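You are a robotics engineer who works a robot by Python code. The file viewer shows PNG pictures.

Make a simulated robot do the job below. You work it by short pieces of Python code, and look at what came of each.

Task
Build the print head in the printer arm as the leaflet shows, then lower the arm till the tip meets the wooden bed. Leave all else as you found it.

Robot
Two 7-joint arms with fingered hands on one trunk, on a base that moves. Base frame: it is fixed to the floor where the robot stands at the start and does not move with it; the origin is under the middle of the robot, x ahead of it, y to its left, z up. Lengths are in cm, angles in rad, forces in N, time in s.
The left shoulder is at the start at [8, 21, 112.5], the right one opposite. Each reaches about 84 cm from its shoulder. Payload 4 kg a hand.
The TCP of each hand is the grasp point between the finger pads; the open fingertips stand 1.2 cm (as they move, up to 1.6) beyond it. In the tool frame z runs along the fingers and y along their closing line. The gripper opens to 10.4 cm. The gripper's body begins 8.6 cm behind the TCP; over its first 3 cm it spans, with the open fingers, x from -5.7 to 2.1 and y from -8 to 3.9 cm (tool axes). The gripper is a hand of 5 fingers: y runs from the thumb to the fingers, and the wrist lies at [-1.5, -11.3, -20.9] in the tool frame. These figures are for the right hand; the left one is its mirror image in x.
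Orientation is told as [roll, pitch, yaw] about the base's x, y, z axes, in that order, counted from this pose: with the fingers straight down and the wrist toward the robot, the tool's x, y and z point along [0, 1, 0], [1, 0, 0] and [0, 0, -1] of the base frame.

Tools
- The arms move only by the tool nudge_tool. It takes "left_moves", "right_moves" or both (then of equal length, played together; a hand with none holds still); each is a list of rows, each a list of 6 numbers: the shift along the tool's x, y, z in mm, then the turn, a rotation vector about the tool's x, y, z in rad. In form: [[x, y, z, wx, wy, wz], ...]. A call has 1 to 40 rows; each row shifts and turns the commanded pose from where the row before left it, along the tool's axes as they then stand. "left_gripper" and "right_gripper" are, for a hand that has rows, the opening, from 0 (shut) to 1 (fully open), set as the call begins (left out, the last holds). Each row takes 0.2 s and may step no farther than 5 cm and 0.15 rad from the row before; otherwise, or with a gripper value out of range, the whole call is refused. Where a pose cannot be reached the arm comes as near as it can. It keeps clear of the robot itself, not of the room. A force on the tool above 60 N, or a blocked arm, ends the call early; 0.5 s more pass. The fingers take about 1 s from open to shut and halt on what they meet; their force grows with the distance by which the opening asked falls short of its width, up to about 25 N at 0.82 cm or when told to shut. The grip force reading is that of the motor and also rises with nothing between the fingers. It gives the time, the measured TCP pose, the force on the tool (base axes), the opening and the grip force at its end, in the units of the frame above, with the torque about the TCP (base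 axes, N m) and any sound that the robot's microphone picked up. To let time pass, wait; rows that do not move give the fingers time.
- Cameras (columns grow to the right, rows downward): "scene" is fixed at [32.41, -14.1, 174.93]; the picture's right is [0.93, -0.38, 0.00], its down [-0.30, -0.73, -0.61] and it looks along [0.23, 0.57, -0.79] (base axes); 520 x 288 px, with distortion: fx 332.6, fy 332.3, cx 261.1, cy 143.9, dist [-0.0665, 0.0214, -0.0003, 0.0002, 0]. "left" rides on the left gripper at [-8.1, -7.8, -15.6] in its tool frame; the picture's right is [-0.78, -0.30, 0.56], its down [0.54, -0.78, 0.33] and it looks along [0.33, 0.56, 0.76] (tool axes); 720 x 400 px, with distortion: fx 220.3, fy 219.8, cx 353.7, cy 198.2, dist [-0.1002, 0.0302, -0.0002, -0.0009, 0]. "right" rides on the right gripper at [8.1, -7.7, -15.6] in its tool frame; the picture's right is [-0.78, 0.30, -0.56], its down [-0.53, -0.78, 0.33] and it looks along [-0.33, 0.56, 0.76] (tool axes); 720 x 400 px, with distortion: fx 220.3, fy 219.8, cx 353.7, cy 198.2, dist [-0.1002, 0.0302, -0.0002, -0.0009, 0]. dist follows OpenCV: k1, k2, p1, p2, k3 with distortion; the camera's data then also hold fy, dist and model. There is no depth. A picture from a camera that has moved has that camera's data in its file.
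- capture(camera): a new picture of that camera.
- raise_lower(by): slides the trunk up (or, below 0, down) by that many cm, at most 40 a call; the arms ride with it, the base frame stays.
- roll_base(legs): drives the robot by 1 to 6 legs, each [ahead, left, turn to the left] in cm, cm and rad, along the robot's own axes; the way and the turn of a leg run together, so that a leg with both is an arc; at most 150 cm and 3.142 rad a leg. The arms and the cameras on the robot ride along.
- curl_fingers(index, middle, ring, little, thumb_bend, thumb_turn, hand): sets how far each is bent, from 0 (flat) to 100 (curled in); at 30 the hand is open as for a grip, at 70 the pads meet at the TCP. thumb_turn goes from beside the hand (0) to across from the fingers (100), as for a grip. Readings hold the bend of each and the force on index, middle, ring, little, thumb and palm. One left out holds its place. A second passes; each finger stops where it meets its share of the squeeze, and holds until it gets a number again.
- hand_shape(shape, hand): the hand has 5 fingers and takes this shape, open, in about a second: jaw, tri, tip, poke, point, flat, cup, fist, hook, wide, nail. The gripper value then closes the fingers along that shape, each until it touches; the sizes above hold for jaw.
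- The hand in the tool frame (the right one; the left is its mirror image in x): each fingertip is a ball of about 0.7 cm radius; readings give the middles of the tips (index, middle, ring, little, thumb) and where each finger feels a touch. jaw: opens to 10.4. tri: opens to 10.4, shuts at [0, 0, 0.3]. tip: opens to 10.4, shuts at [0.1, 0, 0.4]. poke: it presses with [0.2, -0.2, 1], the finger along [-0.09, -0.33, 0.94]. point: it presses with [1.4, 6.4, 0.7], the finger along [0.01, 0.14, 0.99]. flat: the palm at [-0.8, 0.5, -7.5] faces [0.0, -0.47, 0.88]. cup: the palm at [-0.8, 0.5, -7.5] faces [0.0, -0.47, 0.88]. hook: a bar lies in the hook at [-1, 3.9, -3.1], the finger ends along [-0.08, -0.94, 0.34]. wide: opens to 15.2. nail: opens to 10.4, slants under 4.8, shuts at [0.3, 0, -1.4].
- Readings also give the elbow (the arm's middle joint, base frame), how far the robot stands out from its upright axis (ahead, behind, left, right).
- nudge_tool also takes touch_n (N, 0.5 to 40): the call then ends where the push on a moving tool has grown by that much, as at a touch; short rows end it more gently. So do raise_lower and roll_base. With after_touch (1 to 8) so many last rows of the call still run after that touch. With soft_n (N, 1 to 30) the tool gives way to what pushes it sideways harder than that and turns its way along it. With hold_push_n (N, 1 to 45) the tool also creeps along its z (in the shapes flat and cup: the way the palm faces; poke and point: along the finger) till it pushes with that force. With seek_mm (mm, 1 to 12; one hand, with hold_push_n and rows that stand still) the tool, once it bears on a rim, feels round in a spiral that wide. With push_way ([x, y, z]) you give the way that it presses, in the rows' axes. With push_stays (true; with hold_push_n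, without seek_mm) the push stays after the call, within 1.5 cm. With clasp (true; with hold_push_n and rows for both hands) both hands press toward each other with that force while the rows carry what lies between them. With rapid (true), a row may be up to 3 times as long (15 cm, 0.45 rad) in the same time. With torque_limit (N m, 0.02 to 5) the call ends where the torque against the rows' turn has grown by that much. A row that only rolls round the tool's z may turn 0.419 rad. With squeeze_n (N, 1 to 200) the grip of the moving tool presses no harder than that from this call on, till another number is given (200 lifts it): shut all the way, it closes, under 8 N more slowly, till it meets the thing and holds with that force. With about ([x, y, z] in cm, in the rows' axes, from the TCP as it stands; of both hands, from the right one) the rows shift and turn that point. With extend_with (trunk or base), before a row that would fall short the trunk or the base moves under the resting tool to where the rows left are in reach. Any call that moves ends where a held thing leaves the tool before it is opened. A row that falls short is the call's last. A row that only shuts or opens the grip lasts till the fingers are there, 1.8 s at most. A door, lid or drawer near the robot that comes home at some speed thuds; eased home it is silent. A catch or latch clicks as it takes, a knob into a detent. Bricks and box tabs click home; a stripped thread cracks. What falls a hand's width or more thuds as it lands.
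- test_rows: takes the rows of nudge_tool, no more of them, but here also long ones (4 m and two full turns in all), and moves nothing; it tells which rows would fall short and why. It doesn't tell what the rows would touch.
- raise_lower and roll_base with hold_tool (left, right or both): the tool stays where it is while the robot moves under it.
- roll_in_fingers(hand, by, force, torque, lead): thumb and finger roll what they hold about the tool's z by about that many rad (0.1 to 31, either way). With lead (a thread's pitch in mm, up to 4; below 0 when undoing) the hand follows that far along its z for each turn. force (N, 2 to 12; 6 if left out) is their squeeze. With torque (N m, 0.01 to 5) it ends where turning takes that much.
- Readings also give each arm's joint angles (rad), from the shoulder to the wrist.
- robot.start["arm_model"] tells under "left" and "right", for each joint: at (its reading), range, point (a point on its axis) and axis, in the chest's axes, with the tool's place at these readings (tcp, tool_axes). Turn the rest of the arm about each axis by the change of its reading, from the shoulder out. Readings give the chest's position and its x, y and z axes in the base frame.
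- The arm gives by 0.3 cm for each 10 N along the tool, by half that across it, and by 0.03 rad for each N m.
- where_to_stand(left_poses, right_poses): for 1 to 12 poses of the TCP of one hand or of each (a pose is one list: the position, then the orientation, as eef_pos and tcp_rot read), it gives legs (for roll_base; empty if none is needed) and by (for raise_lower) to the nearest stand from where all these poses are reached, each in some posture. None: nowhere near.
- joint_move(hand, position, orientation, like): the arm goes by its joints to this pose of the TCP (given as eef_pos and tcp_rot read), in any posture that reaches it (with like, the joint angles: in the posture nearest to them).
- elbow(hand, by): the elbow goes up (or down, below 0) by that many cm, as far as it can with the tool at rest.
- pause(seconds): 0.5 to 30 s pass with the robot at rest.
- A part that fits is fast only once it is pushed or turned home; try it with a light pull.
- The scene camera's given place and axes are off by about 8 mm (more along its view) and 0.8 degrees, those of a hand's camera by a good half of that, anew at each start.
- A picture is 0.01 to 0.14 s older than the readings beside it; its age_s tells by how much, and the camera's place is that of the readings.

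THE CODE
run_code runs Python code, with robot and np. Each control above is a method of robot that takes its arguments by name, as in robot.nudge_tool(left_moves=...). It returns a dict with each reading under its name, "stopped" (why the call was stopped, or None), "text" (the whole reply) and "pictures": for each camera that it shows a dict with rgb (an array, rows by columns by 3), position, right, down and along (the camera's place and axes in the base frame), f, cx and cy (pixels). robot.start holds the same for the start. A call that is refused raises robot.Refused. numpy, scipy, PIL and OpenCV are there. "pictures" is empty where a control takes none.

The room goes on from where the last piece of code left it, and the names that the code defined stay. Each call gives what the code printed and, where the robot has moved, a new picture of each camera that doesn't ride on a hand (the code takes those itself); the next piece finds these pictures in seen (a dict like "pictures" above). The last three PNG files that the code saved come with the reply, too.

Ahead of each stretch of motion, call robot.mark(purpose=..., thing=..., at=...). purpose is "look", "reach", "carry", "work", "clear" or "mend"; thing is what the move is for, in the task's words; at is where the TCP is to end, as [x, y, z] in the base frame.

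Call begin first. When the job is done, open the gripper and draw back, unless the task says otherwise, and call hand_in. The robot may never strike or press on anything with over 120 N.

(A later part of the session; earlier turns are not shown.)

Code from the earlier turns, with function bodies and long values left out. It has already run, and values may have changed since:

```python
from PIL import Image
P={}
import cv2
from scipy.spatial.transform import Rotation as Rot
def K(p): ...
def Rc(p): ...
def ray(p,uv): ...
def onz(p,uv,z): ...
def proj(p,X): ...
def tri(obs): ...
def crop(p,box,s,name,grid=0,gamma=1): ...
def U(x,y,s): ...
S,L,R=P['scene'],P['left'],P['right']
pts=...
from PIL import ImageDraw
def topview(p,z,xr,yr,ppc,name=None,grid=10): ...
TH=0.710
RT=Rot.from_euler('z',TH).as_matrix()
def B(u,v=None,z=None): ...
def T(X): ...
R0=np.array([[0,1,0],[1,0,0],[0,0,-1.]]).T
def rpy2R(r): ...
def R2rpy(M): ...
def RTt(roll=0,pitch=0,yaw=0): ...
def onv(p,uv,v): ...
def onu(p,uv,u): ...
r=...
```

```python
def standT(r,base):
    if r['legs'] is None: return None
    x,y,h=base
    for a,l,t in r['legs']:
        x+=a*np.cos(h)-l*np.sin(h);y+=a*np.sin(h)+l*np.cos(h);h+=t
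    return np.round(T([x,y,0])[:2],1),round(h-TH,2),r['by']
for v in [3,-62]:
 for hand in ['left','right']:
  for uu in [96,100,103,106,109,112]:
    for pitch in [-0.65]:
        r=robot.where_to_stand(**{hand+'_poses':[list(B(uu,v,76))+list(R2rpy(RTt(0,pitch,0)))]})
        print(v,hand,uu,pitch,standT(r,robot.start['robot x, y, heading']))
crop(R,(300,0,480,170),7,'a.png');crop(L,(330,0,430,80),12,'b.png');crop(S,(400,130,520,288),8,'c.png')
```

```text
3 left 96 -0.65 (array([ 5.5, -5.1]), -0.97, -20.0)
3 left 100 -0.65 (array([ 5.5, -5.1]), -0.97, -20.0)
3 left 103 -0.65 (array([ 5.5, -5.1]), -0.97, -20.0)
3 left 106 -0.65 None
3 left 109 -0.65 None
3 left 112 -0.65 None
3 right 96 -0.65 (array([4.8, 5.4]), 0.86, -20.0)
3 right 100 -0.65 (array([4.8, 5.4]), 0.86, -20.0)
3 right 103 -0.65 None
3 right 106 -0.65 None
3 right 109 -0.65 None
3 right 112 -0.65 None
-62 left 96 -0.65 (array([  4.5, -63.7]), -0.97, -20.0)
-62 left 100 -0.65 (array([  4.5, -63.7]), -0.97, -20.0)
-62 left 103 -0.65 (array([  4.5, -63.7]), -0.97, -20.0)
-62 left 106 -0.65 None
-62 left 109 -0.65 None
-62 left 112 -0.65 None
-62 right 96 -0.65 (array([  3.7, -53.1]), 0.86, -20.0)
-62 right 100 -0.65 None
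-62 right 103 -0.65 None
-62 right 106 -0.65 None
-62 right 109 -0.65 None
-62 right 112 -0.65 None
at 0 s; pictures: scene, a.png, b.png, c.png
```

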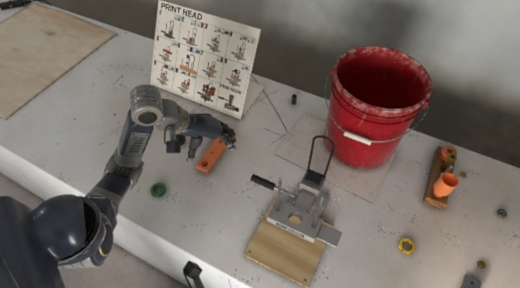

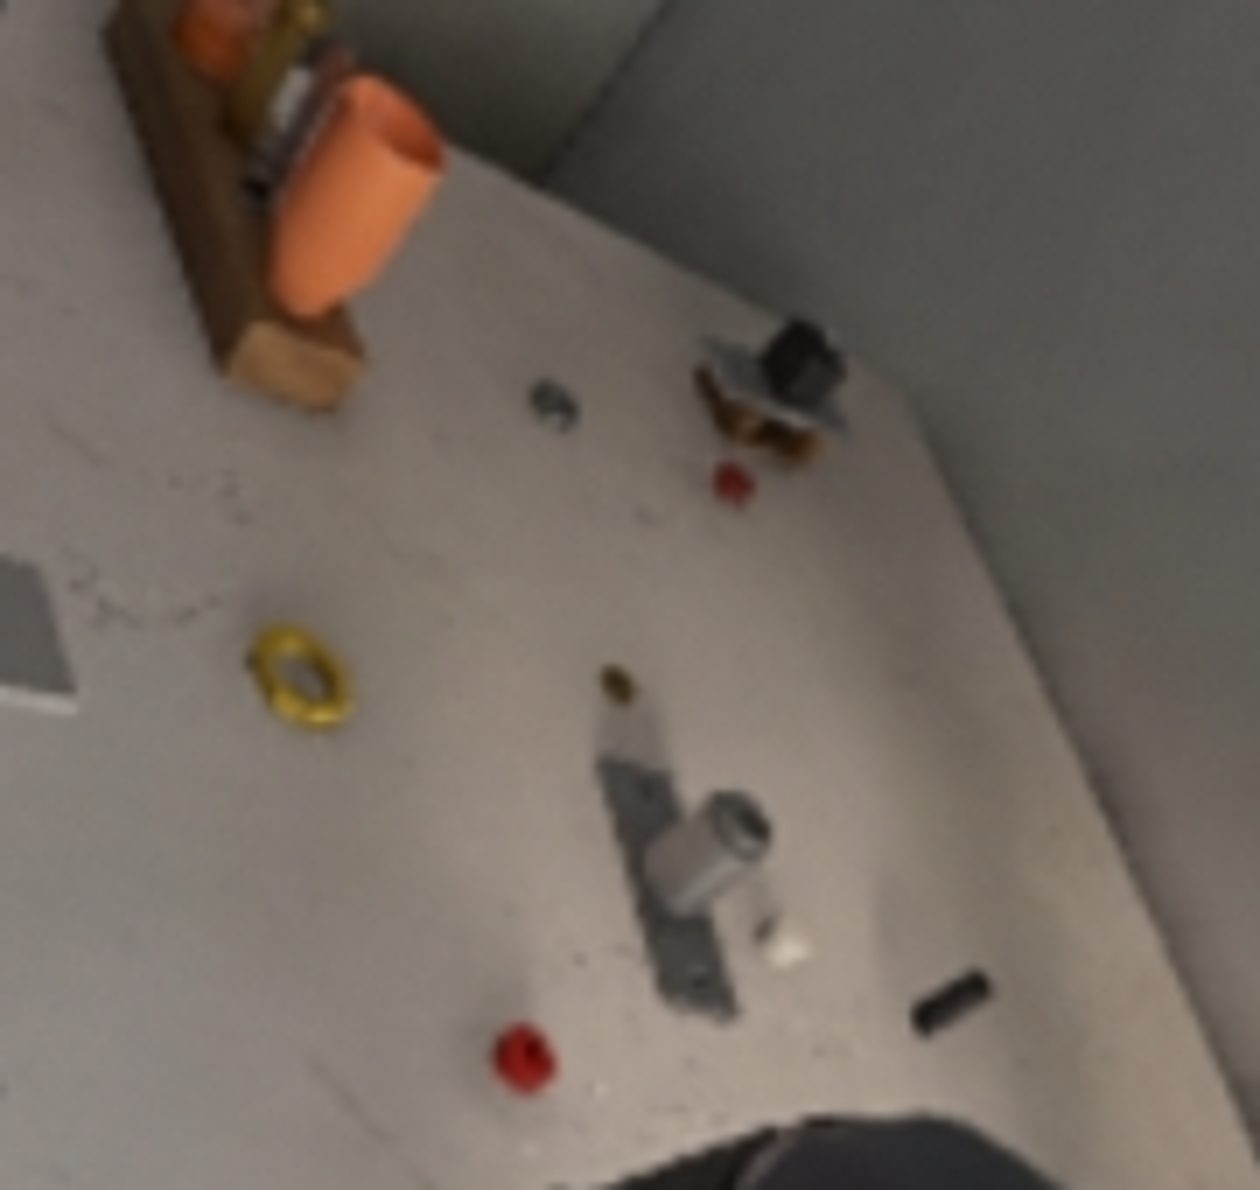

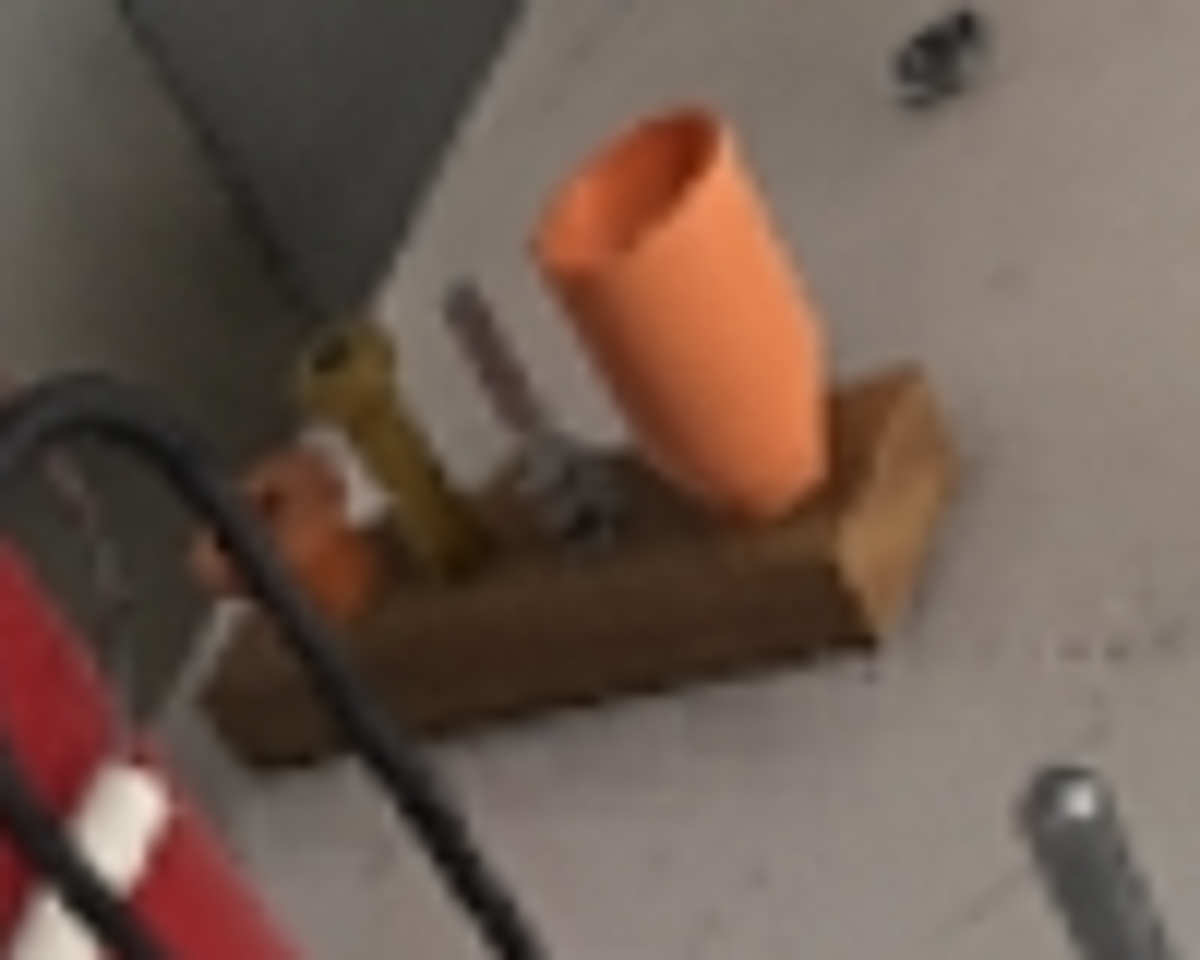

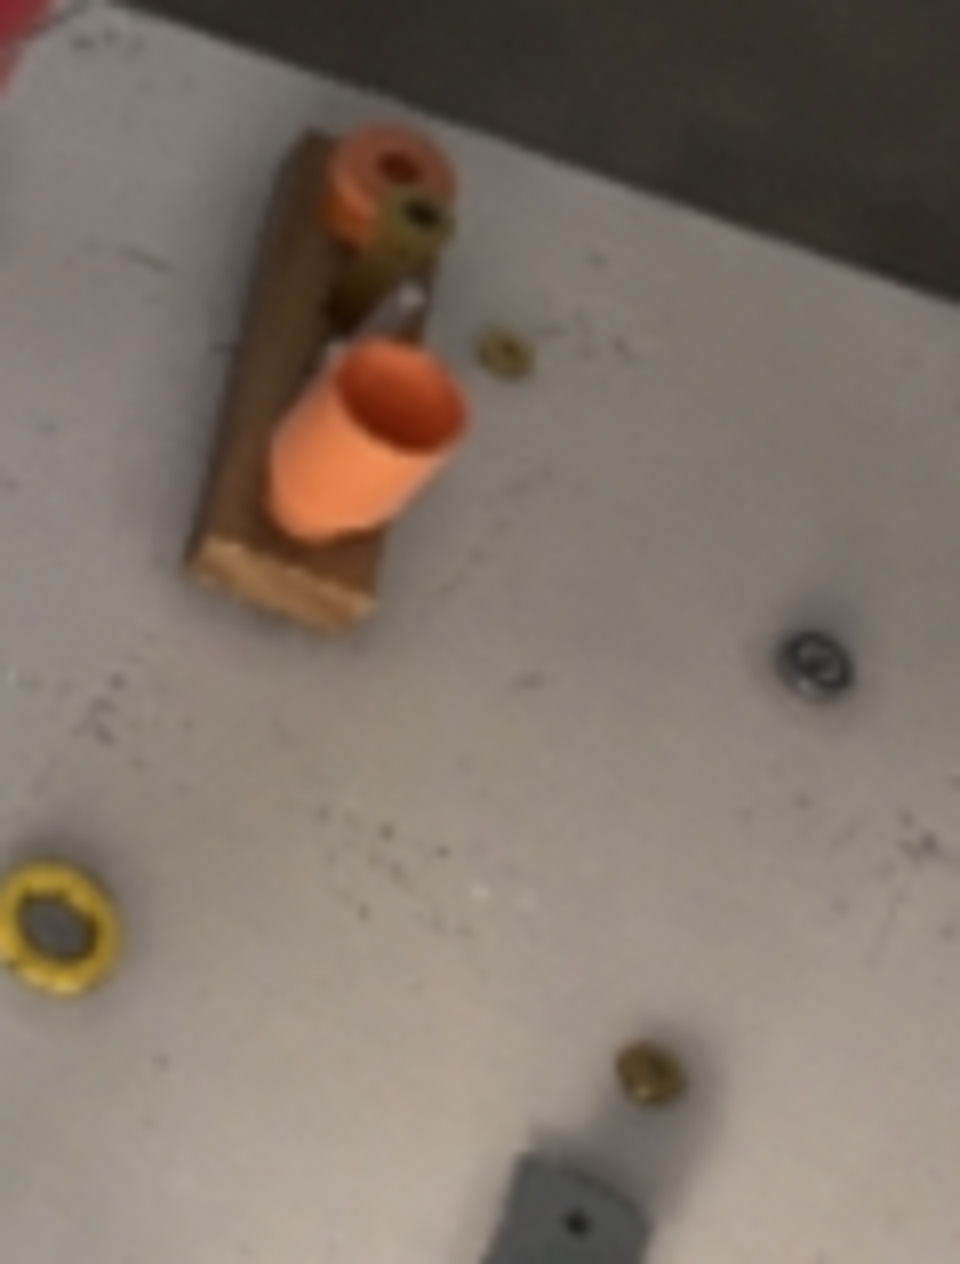

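```python
from scipy.optimize import least_squares
from scipy.spatial.transform import Slerp
AM=robot.start['arm_model']
ST=dict(robot.start)
def upd(r):
    for k,v in r.items():
        if k not in('pictures',): ST[k]=v
    return r
def pose(h): return np.array(ST[h+'_eef_pos'],float),rpy2R(ST[h+'_tcp_rot'])
def rod(a,t):
    Kx=np.array([[0,-a[2],a[1]],[a[2],0,-a[0]],[-a[1],a[0],0]]);return np.eye(3)+np.sin(t)*Kx+(1-np.cos(t))*Kx@Kx
def fk_c(h,q):
    m=AM[h];Rm=np.eye(3);t=np.zeros(3);ps=[]
    for i in range(7):
        a=np.array(m['axis'][i]);a=a/np.linalg.norm(a);p=np.array(m['point'][i]);ps.append(Rm@p+t)
        Ri=rod(a,q[i]-m['at'][i]);t=t+Rm@(p-Ri@p);Rm=Rm@Ri
    return Rm@np.array(m['tcp'])+t,Rm@np.array(m['tool_axes']).T,ps
def chest(): return np.array(ST['chest position'],float),np.array(ST['chest axes'],float).T
def chestT(u,v,hd,z): return B(u,v,z),Rot.from_euler('z',TH+hd).as_matrix()
def ik(h,p,Rr,ch=None,q0=None,w=0.02):
    c,Cm=ch if ch is not None else chest()
    pc=Cm.T@(np.array(p)-c);Rcx=Cm.T@Rr;rg=np.array(AM[h]['range'])
    q0=np.array(ST[h+'_joint angles'] if q0 is None else q0,float);q0=np.clip(q0,rg[:,0]+.011,rg[:,1]-.011)
    def f(q):
        a,b,_=fk_c(h,q);return np.r_[a-pc,20*Rot.from_matrix(b@Rcx.T).as_rotvec(),w*(q-q0)]
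    s=least_squares(f,q0,bounds=(rg[:,0]+.01,rg[:,1]-.01));a,b,ps=fk_c(h,s.x)
    return s.x,np.linalg.norm(s.fun[:6]),T(Cm@ps[3]+c),T(Cm@ps[5]+c)
CAM={}
for h in['left','right']:
    p,Rr=pose(h);CAM[h]=(Rr.T@(np.array(P[h]['position'])-p),Rr.T@Rc(P[h]).T)
print(CAM)
def campic(h,p,Rr):
    d=dict(P[h]);M=Rr@CAM[h][1];d.update(position=p+Rr@CAM[h][0],right=M[:,0],down=M[:,1],along=M[:,2]);return d
def path_rows(p0,Ra,wps,step=3.5,rstep=0.12,ease=True,n=None,blend=5.0):
    """smooth path through waypoints [(p,R),...] -> rows (corners rounded)"""
    Ps=[np.array(p0,float)]+[np.array(w[0],float) for w in wps];Rs=[Ra]
    for w in wps: Rs.append(Rs[-1] if w[1] is None else w[1])
    d=[max(np.linalg.norm(Ps[i+1]-Ps[i])/step,Rot.from_matrix(Rs[i].T@Rs[i+1]).magnitude()/rstep,1e-4) for i in range(len(wps))]
    s=np.r_[0,np.cumsum(d)];sl=Slerp(s,Rot.from_matrix(np.array(Rs)));Pa=np.array(Ps)
    if n is None: n=max(1,int(np.ceil(s[-1]+(1.5 if ease and s[-1]>2 else 0))))
    wv=np.ones(n)
    if ease and n>=4: wv[0]=.55;wv[-1]=.4;wv[-2]=.8
    ts=np.cumsum(wv)/wv.sum()*s[-1];ts[-1]=s[-1]
    def pos(t): return np.array([np.interp(t,s,Pa[:,k]) for k in range(3)])
    rows=[];pp,RR=Ps[0],Ra;poses=[]
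    for t in ts:
        hw=min(blend/step/2,t,s[-1]-t)
        p=np.mean([pos(t+e) for e in np.linspace(-hw,hw,9)],0);Rn=sl(min(t,s[-1])).as_matrix()
        rows.append([float(x) for x in np.r_[10*RR.T@(p-pp),Rot.from_matrix(RR.T@Rn).as_rotvec()]]);pp,RR=p,Rn;poses.append((p,Rn))
    return rows,poses
def show(r=None,h=None):
    r=r or ST
    if r.get('stopped'): print('STOPPED:',r['stopped'])
    for hh in ([h] if h else ['left','right']):
        p,Rr=pose(hh);print(hh,'T',T(p),'rpyT',np.round(R2rpy(RT.T@Rr),3).tolist(),'F',T(ST[hh+'_force']),'open',ST[hh+'_opening'],'ff',ST[hh+'_finger forces'],'q',ST[hh+'_joint angles'],'elb',T(ST[hh+'_elbow']))
    b=ST['robot x, y, heading'];print(' t',ST['time_s'],'base',T([b[0],b[1],0])[:2],round(b[2]-TH,3),'chest z',ST['chest position'][2])
    known=set(robot.start.keys())
    for k in r:
        if k not in known: print('  ',k,':',r[k])
def move(h,wps,grip=None,step=3.5,rstep=0.12,test=False,ease=True,blend=5.0,quiet=False,extra=None,n=None,**kw):
    p0,Ra=pose(h);rows,_=path_rows(p0,Ra,[(B(w[0]),w[1]) for w in wps],step,rstep,ease,n=n,blend=blend)
    if extra: rows+=extra
    if test: print(len(rows),robot.test_rows(**{h+'_moves':rows})['text']);return
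    if grip is not None: kw[h+'_gripper']=grip
    while rows:
        r=upd(robot.nudge_tool(**{h+'_moves':rows[:40]},**kw));rows=rows[40:]
        if r['stopped']: break
    if not quiet: show(r,h)
    return r
PICS={}
def cap(c,name=None,s=2,save=True):
    r=robot.capture(camera=c);p=r['pictures'][c]
    if name:
        PICS[name]=p
        if c!='scene': p['tool']=pose(c)
        if save:
            im=Image.fromarray(p['rgb']);im.resize((int(im.width*s),int(im.height*s)),Image.BICUBIC).save(name+'.png')
    return p
def drive(u,v,hd,via=(),**kw):
    x,y,h=ST['robot x, y, heading'];legs=[]
    for (uu,vv,hh) in list(via)+[(u,v,hd)]:
        X=B(uu,vv,0);dh=TH+hh-h;d=Rot.from_euler('z',-h).apply(X-np.array([x,y,0]))[:2]
        if abs(dh)>1e-3:
            A=np.array([[np.sin(dh),-(1-np.cos(dh))],[1-np.cos(dh),np.sin(dh)]])/dh;d=np.linalg.solve(A,d)
        legs.append([float(d[0]),float(d[1]),float(dh)]);x,y,h=X[0],X[1],TH+hh
    r=upd(robot.roll_base(legs=legs,**kw));show(r);return r
# leaflet plane
LO=np.array([113.3,67.4,102.9]);LX=np.array([0,-1.,0]);LY=np.array([94.6-113.3,0,70.5-102.9]);LH=np.linalg.norm(LY);LY/=LH;LN=np.cross(LY,LX);print(LH,LN)
def leafpose(a,b,d,tilt,roll):
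    # camera over leaflet point (a,b) at distance d; optical axis tilted towards the image's left by tilt
    z=-LN;x=np.cos(roll)*LX+np.sin(roll)*LY;y=np.cross(z,x)
    M=np.stack([x,y,z],1)@Rot.from_euler('y',-tilt).as_matrix()
    c=LO+a*LX+b*LY+d*LN;Rr=RT@M@CAM['left'][1].T;p=B(c)-Rr@CAM['left'][0];return p,Rr
HP=np.array([[-.6,5.9,.3],[1.1,5.9,.4],[2.8,6,0],[4.3,5.7,-1.9],[0,-6,.2],[0,7.4,-4],[5.8,5,-5]])
for a,b,d,tilt,roll in [(24,18,27,0.3,0),(24,18,27,0.3,-0.6),(24,18,27,0.3,0.6),(24,18,27,0.3,1.57),(12,12,20,0.5,0),(36,12,20,.5,0),(12,12,20,0.5,1.57),(36,12,20,.5,1.57),(36,28,20,.5,1.57),(36,28,20,.5,0)]:
    p,Rr=leafpose(a,b,d,tilt,roll)
    q,e,el,wr=ik('left',p,Rr,chestT(5,25,-0.71,112.5))
    hp=T(p+HP@Rr.T)
    print((a,b,d,tilt,roll),T(p),R2rpy(RT.T@Rr),'err',round(e,2),q,el,wr,'clear',((hp-LO)@LN).min().round(1),hp[:,2].min().round(1))
```

```text
{'left': (array([ -8.2 ,  -7.72, -15.41]), array([[-0.78,  0.54,  0.33],
       [-0.3 , -0.78,  0.56],
       [ 0.56,  0.33,  0.76]])), 'right': (array([  8.23,  -7.72, -15.63]), array([[-0.78, -0.53, -0.33],
       [ 0.3 , -0.78,  0.56],
       [-0.56,  0.33,  0.76]]))}
37.40922346160102 [-0.87  0.    0.5 ]
(24, 18, 27, 0.3, 0) [94.67 48.99 88.82] [-0.61 -0.47  0.52] err 0.0 [ 1.18  0.89 -0.37  0.85  0.64 -0.49  0.2 ] [43.92 46.46 92.31] [72.93 51.63 98.27] clear 6.0 86.0
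(24, 18, 27, 0.3, -0.6) [93.4  46.03 86.61] [-1.01 -0.12  0.95] err 0.0 [ 0.98  0.73 -0.07  0.98  0.17 -0.51  0.98] [42.36 40.75 88.92] [71.15 46.7  95.18] clear 6.0 84.7
(24, 18, 27, 0.3, 0.6) [96.55 50.   92.08] [-0.02 -0.58 -0.08] err 0.0 [ 1.21  1.09 -0.5   0.69  0.98 -0.56 -0.55] [46.72 48.92 97.25] [ 75.79  53.68 103.23] clear 6.0 88.6
(24, 18, 27, 0.3, 1.57) [99.22 46.92 96.7 ] [ 0.76 -0.17 -0.91] err 0.0 [ 1.09  1.34 -0.6   0.47  1.06 -0.73 -1.4 ] [ 50.88  47.39 104.18] [ 80.13  49.59 110.75] clear 6.0 95.6
(12, 12, 20, 0.5, 0) [102.46  64.44  91.25] [-0.51 -0.52  0.65] err 3.15 [ 1.16  1.36 -0.96  0.04  1.89 -0.15 -0.52] [ 50.03  49.69 105.1 ] [ 77.92  59.98 100.68] clear 1.2 88.1
(36, 12, 20, 0.5, 0) [102.46  40.44  91.25] [-0.51 -0.52  0.65] err 0.0 [ 0.9   1.18 -0.66  0.46 -0.2  -0.42  1.31] [50.86 42.03 99.6 ] [ 80.67  38.34 100.73] clear 1.2 88.1
(12, 12, 20, 0.5, 1.57) [108.73  58.92 102.11] [ 0.93 -0.29 -0.94] err 6.8 [ 1.09  1.52 -1.19  0.04  2.34 -0.45 -2.2 ] [ 51.63  48.43 110.38] [ 80.56  56.57 110.22] clear 1.2 100.3
(36, 12, 20, 0.5, 1.57) [108.73  34.92 102.11] [ 0.93 -0.29 -0.94] err 2.61 [ 0.75  1.53 -0.94  0.04  1.63 -0.31 -1.66] [ 54.32  38.56 110.23] [ 84.33  37.15 111.07] clear 1.2 100.3
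(36, 28, 20, 0.5, 1.57) [100.73  34.92  88.26] [ 0.93 -0.29 -0.94] err 0.0 [ 0.99  1.16 -1.01  0.55  1.01 -0.21 -1.05] [50.06 44.7  99.57] [79.23 37.59 98.23] clear 1.2 86.4
(36, 28, 20, 0.5, 0) [94.46 40.44 77.39] [-0.51 -0.52  0.65] err 0.0 [ 0.87  0.73 -0.26  0.73 -0.74 -0.29  1.43] [42.69 39.08 88.88] [72.67 38.34 86.88] clear 1.2 74.2
at 0 s; pictures: none, as the robot has not moved
```

```python
def preview(cands):
    W=Image.new('RGB',(1440,400*((len(cands)+1)//2)))
    for i,c in enumerate(cands):
        p,Rr=leafpose(*c);pc=campic('left',p,Rr);im=Image.fromarray(L['rgb']).copy();d=ImageDraw.Draw(im)
        for a in np.linspace(0,48.5,5):
            d.line([tuple(x) for x in proj(pc,[B(LO+a*LX+b*LY) for b in np.linspace(0,LH,10)])],fill=(0,255,0),width=2)
        for b in [0,4,15,26,LH]:
            d.line([tuple(x) for x in proj(pc,[B(LO+a*LX+b*LY) for a in np.linspace(0,48.5,10)])],fill=(255,255,0) if b else (255,0,0),width=2)
        q,e,el,wr=ik('left',p,Rr,chestT(5,25,-0.71,112.5));hp=T(p+HP@Rr.T)
        d.text((5,5),str(c)+' err %.1f clear %.1f zmin %.1f'%(e,((hp-LO)@LN).min(),hp[:,2].min()),fill=(255,0,255));W.paste(im,(720*(i%2),400*(i//2)))
    W.save('a.png')
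preview([(14,24,27,.4,0),(20,24,30,.6,0),(10,22,21,.45,0),(24,10,24,.5,1.57),(14,26,24,.4,-0.5),(28,22,21,.45,0)])
```

```text
at 0 s; pictures: a.png
```

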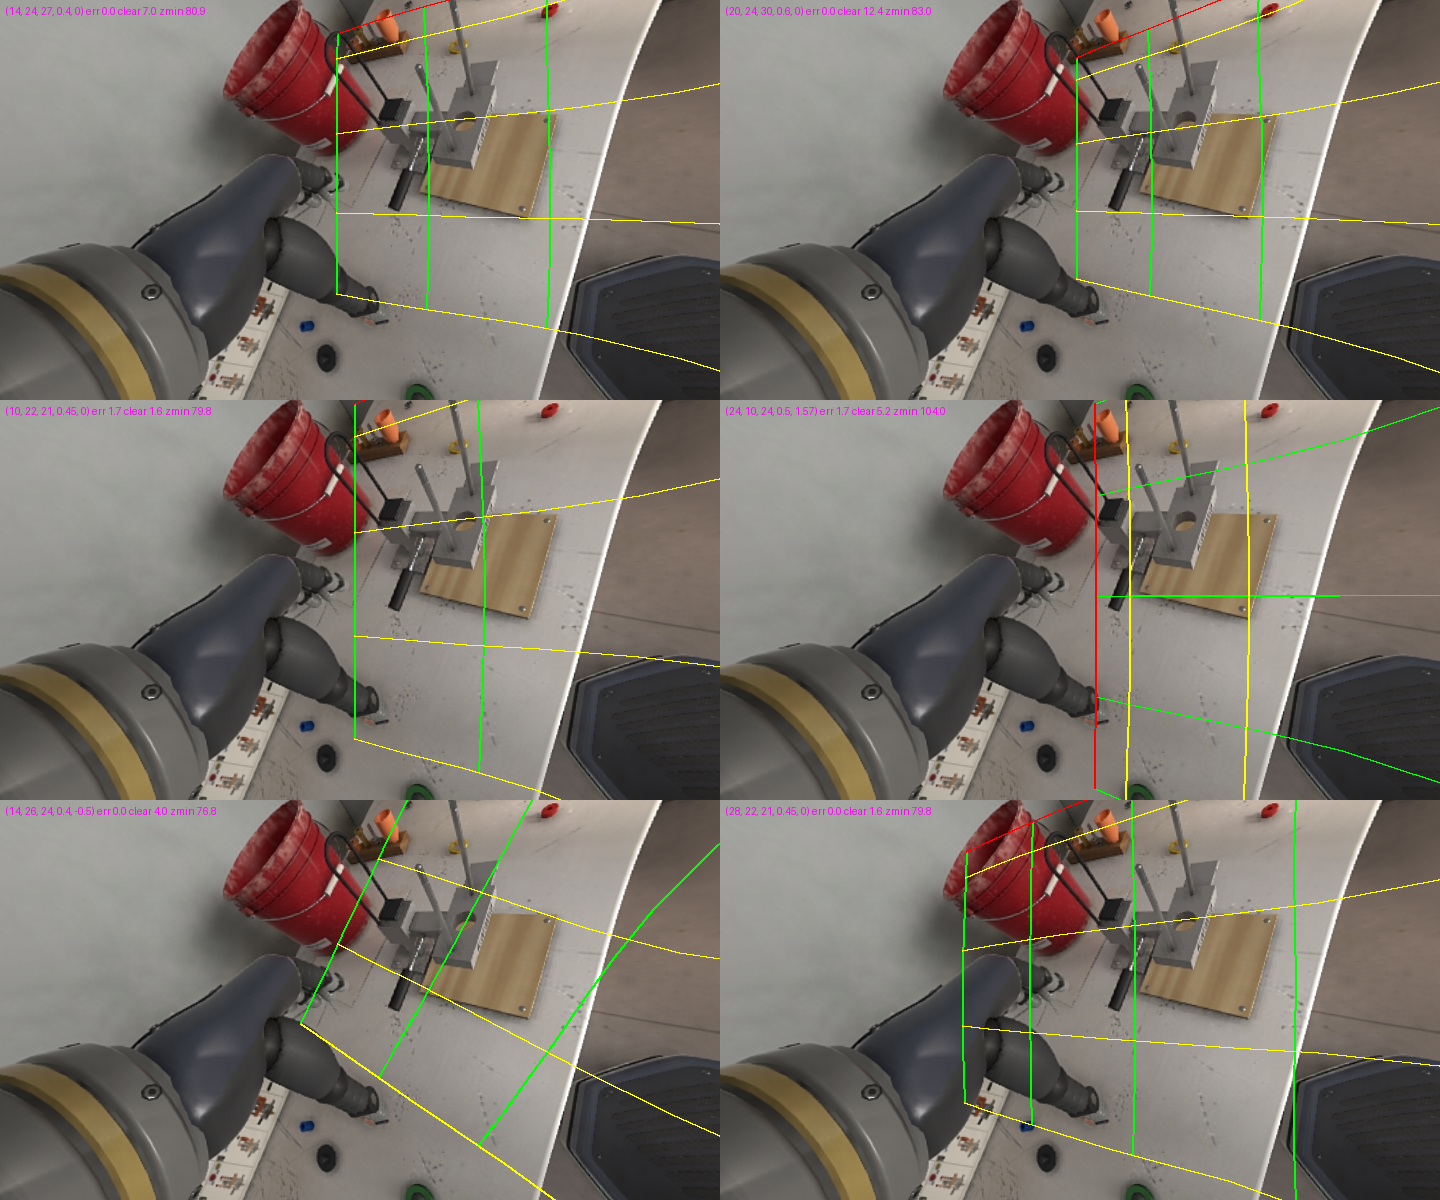

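```python
robot.mark(purpose="look",thing="leaflet",at=list(map(float,leafpose(14,19,23,.4,0)[0])))
drive(5,28,-0.71)
cap('left','L1');cap('right','R1');cap('scene','S1',3)
```

```text
left T [ 60.32  32.08 103.21] rpyT [-0.005, 0.001, -0.704] F [ 0.24  0.59 -0.2 ] open 10.39 ff [0.1, 0.0, 0.0, 0.0, 0.0, 0.0] q [1.25, 1.105, -0.541, 1.96, 1.119, -2.012, 0.15] elb [46.48 53.14 97.38]
right T [31.43  3.15 97.7 ] rpyT [-0.004, 0.002, -0.706] F [-0.1  -0.57 -0.7 ] open 10.35 ff [0.1, 0.0, 0.0, 0.0, 0.0, 0.0] q [-1.342, 0.864, 0.592, 2.15, -1.033, -2.012, -0.08] elb [14.38 20.81 91.73]
 t 2.4 base [ 5.28 27.82] -0.702 chest z 112.4
at 2 s; pictures: scene, L1.png, R1.png, S1.png
```

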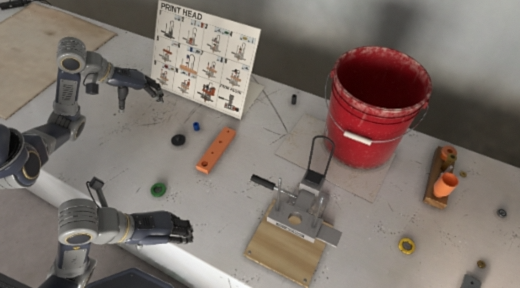

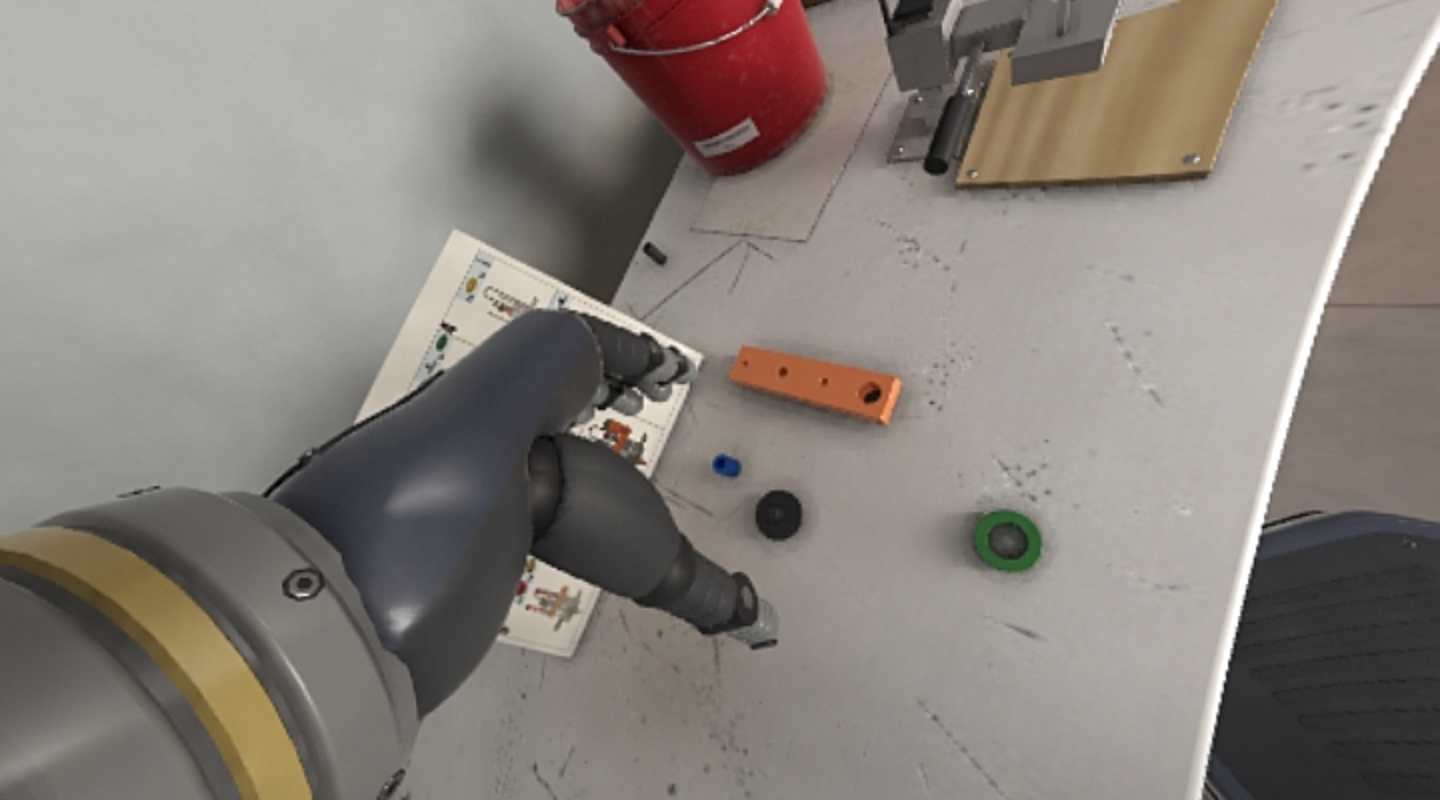

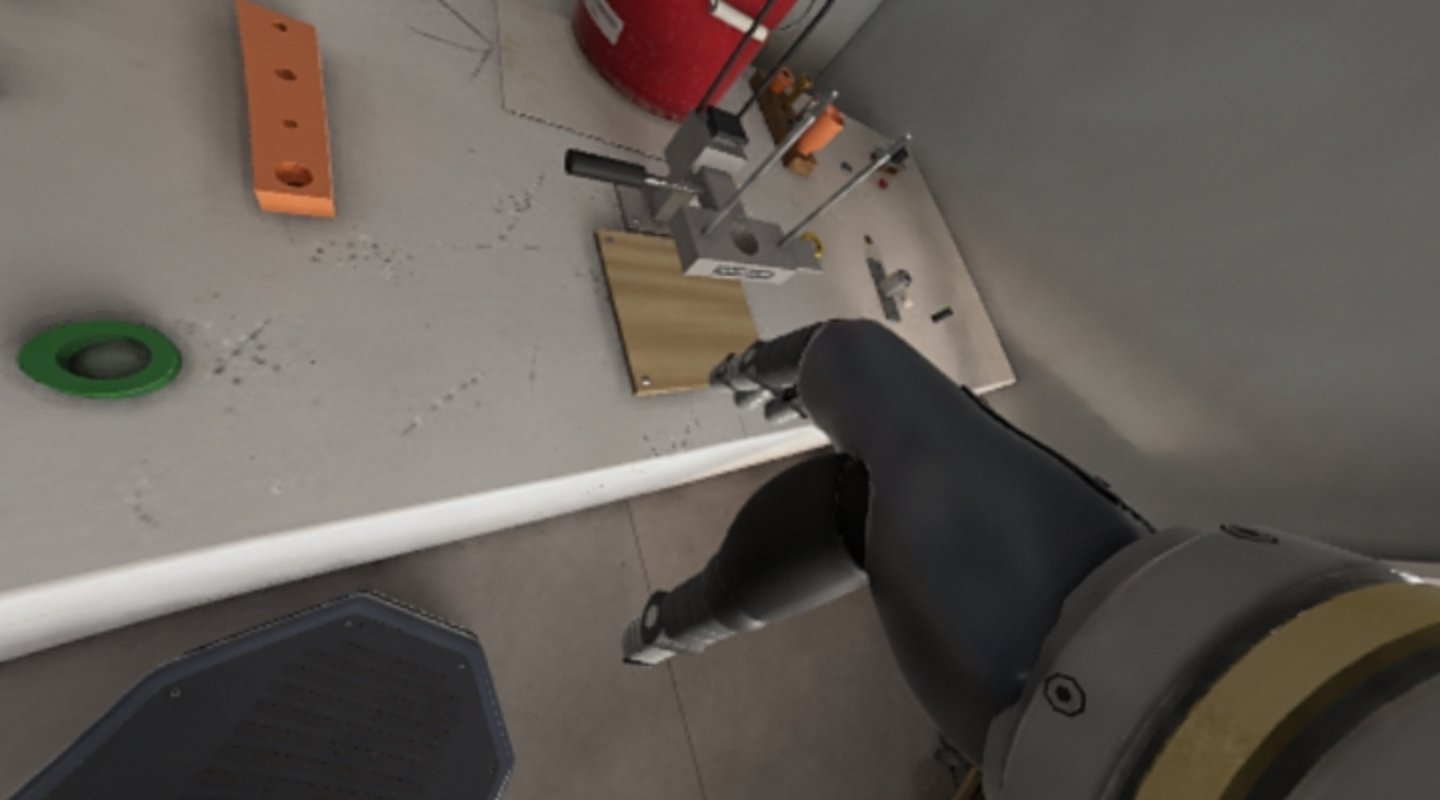

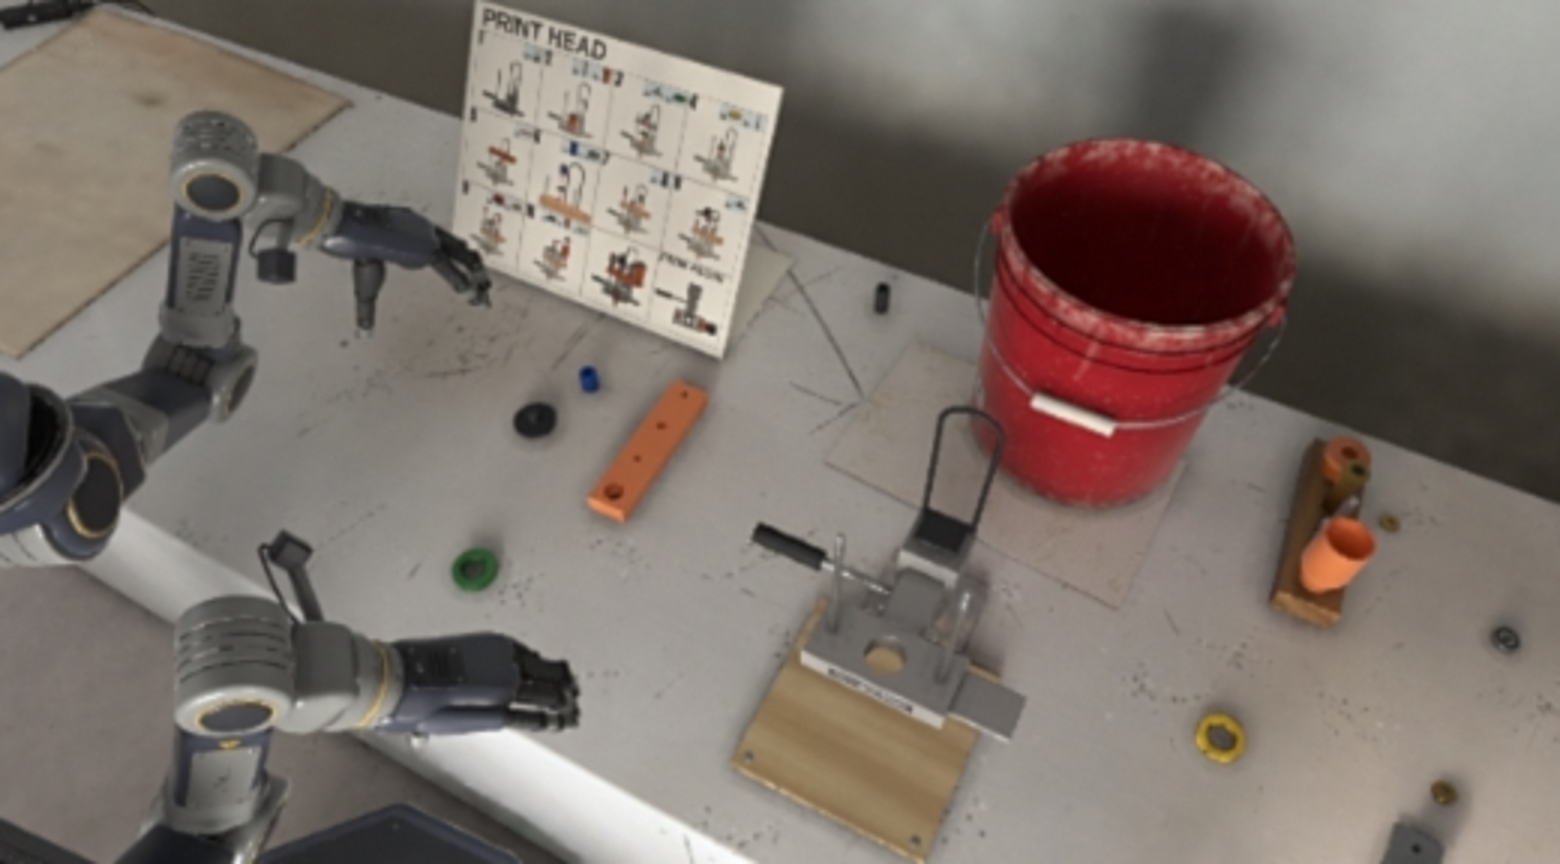

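```python
print(T(tri([(S,U(783,87,3)),(PICS['L1'],U(454,231,2))])[0]),T(tri([(S,U(722,358,3)),(PICS['L1'],U(704,355,2))])[0]))
def leafrect(p,name,ar=(-1,50),br=(-1,39),ppc=28):
    A,Bb=np.meshgrid(np.arange(*ar,1/ppc),np.arange(*br,1/ppc));X=B(LO+A.reshape(-1,1)*LX+Bb.reshape(-1,1)*LY)
    uv=projf(p,X);im=cv2.remap(p['rgb'],uv[:,0].reshape(A.shape).astype('f4'),uv[:,1].reshape(A.shape).astype('f4'),cv2.INTER_LANCZOS4)
    if name: Image.fromarray(im).save(name)
    return im
def projf(p,X):
    Yc=(X-np.array(p['position']))@Rc(p).T;ok=(Yc[:,2]>.5)&(np.hypot(Yc[:,0],Yc[:,1])<2.3*Yc[:,2])
    x=Yc[:,0]/np.maximum(Yc[:,2],1e-3);y=Yc[:,1]/np.maximum(Yc[:,2],1e-3);k1,k2,p1,p2,k3=p['dist'];r2=x*x+y*y;c=1+k1*r2+k2*r2*r2
    u=(x*c+2*p1*x*y+p2*(r2+2*x*x))*p['f']+p['cx'];v=(y*c+p1*(r2+2*y*y)+2*p2*x*y)*p['fy']+p['cy'];u[~ok]=-9;v[~ok]=-9
    return np.stack([u,v],1)
p,Rr=leafpose(14,19,22,.4,0)
print(T(p),ik('left',p,Rr))
move('left',[(T(p),Rr)],test=True)
move('left',[(T(p),Rr)],grip=0.1)
c=cap('left','LF1');leafrect(c,'a.png')
```

```text
[113.43  18.82 102.49] [93.52 18.37 71.09]
[97.94 60.75 85.77] (array([ 1.18,  1.12, -0.36,  0.34,  1.19, -0.28, -0.4 ]), np.float64(0.00019864062346925776), array([47.73, 51.27, 97.55]), array([76.08, 61.02, 95.3 ]))
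16 every row is in reach
left fingertips at the last pose, as now bent (base frame): [[36.7, 114.6, 88.7], [35.5, 115.5, 87.9], [34.0, 116.3, 87.4], [31.6, 116.3, 88.0], [33.4, 104.9, 82.9]]
left T [98.27 60.71 85.59] rpyT [-0.558, -0.497, 0.591] F [-0.01 -0.78 -0.1 ] open 1.05 ff [0.1, 0.0, 0.0, 0.0, 0.0, 0.0] q [1.164, 1.112, -0.298, 0.333, 1.169, -0.284, -0.44] elb [47.67 50.64 97.54]
 t 6.4 base [ 5.28 27.82] -0.702 chest z 112.67
   left joints allow a turn about the tool's z of : [0.0, 0.0]
at 6 s; pictures: scene, LF1.png, a.png
```

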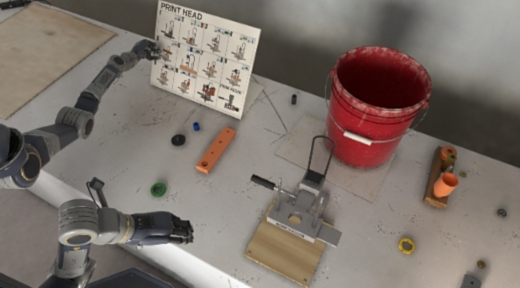

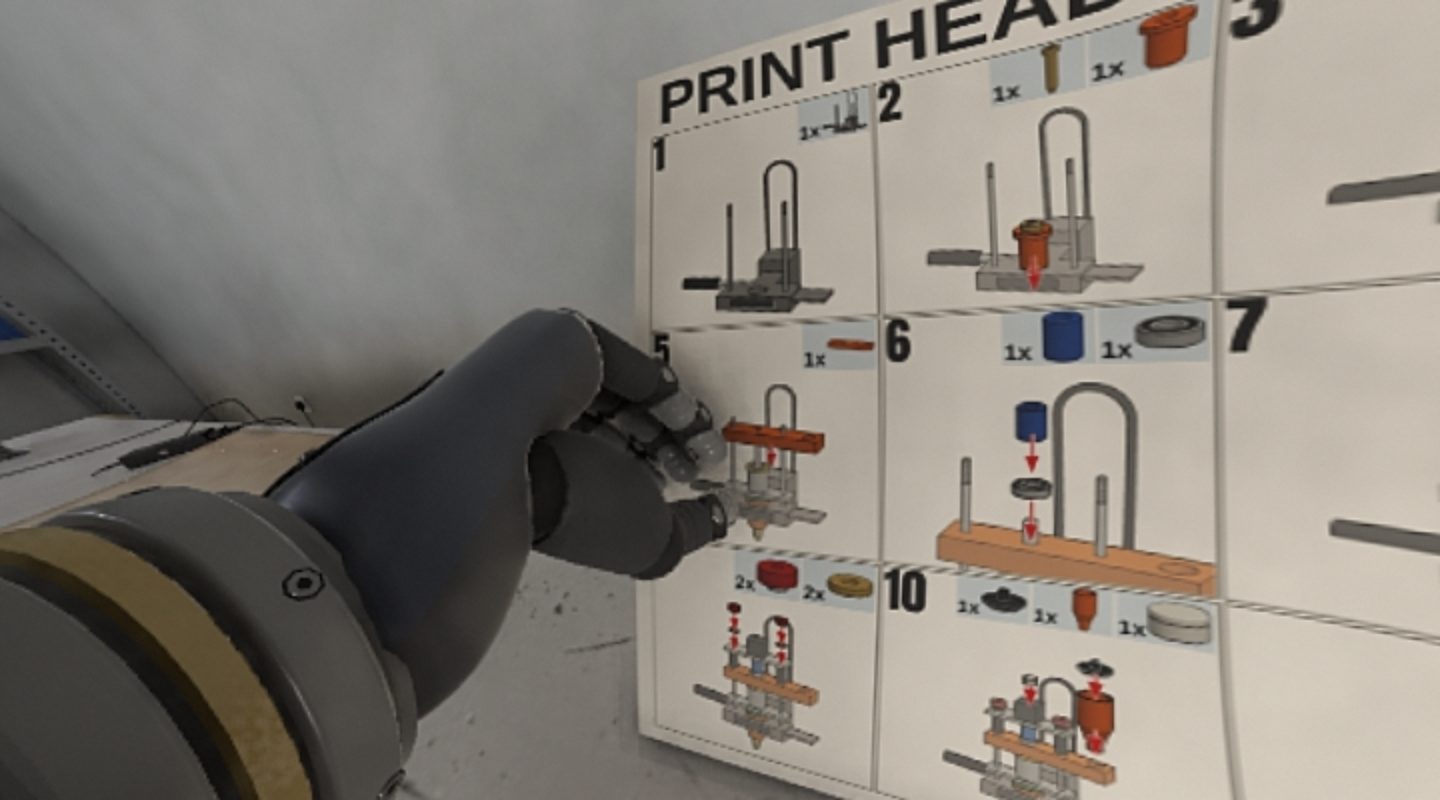

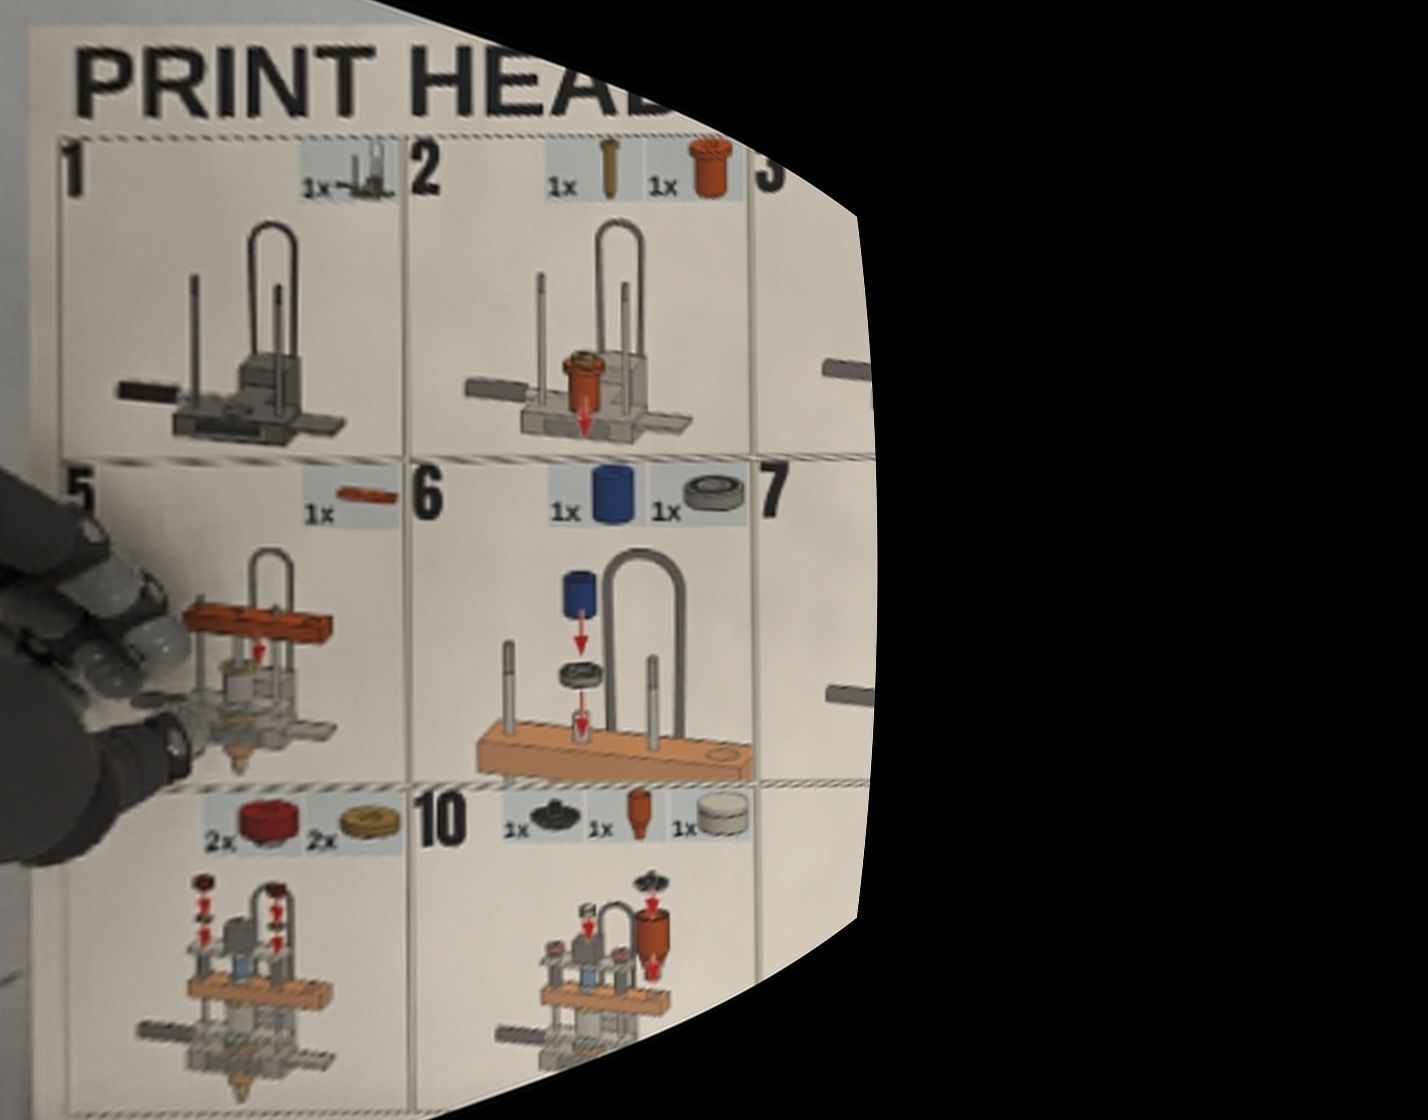

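```python
robot.mark(purpose="look",thing="leaflet",at=list(map(float,leafpose(38,20,21.5,.4,0)[0])))
p,Rr=leafpose(26,18,21.5,.4,0)
move('left',[(T(p),Rr)])
c=cap('left','LF2',save=False);leafrect(c,'a.png',(10,45),(2,39),36)
p,Rr=leafpose(38,20,21.5,.4,0)
move('left',[(T(p),Rr)])
c=cap('left','LF3',save=False);leafrect(c,'b.png',(22,51),(2,39),36)
```

```text
left T [98.54 48.86 86.52] rpyT [-0.56, -0.496, 0.591] F [-1.09  0.41 -1.2 ] open 1.05 ff [0.2, 0.1, 0.1, 0.0, 0.0, 0.1] q [0.967, 0.927, -0.187, 0.698, 0.183, -0.356, 0.476] elb [46.59 45.14 93.26]
 t 8.5 base [ 5.29 27.83] -0.702 chest z 112.67
   left joints allow a turn about the tool's z of : [0.0, -1.222]
left T [97.74 36.56 84.93] rpyT [-0.559, -0.494, 0.583] F [-0.27  0.76 -0.1 ] open 1.05 ff [0.1, 0.0, 0.0, 0.0, 0.0, 0.0] q [0.674, 0.84, -0.007, 0.784, -0.393, -0.398, 0.934] elb [45.68 37.89 91.18]
 t 10.1 base [ 5.29 27.83] -0.702 chest z 112.59
   left joints allow a turn about the tool's z of : [0.349, -1.222]
at 10 s; pictures: scene, a.png, b.png
```

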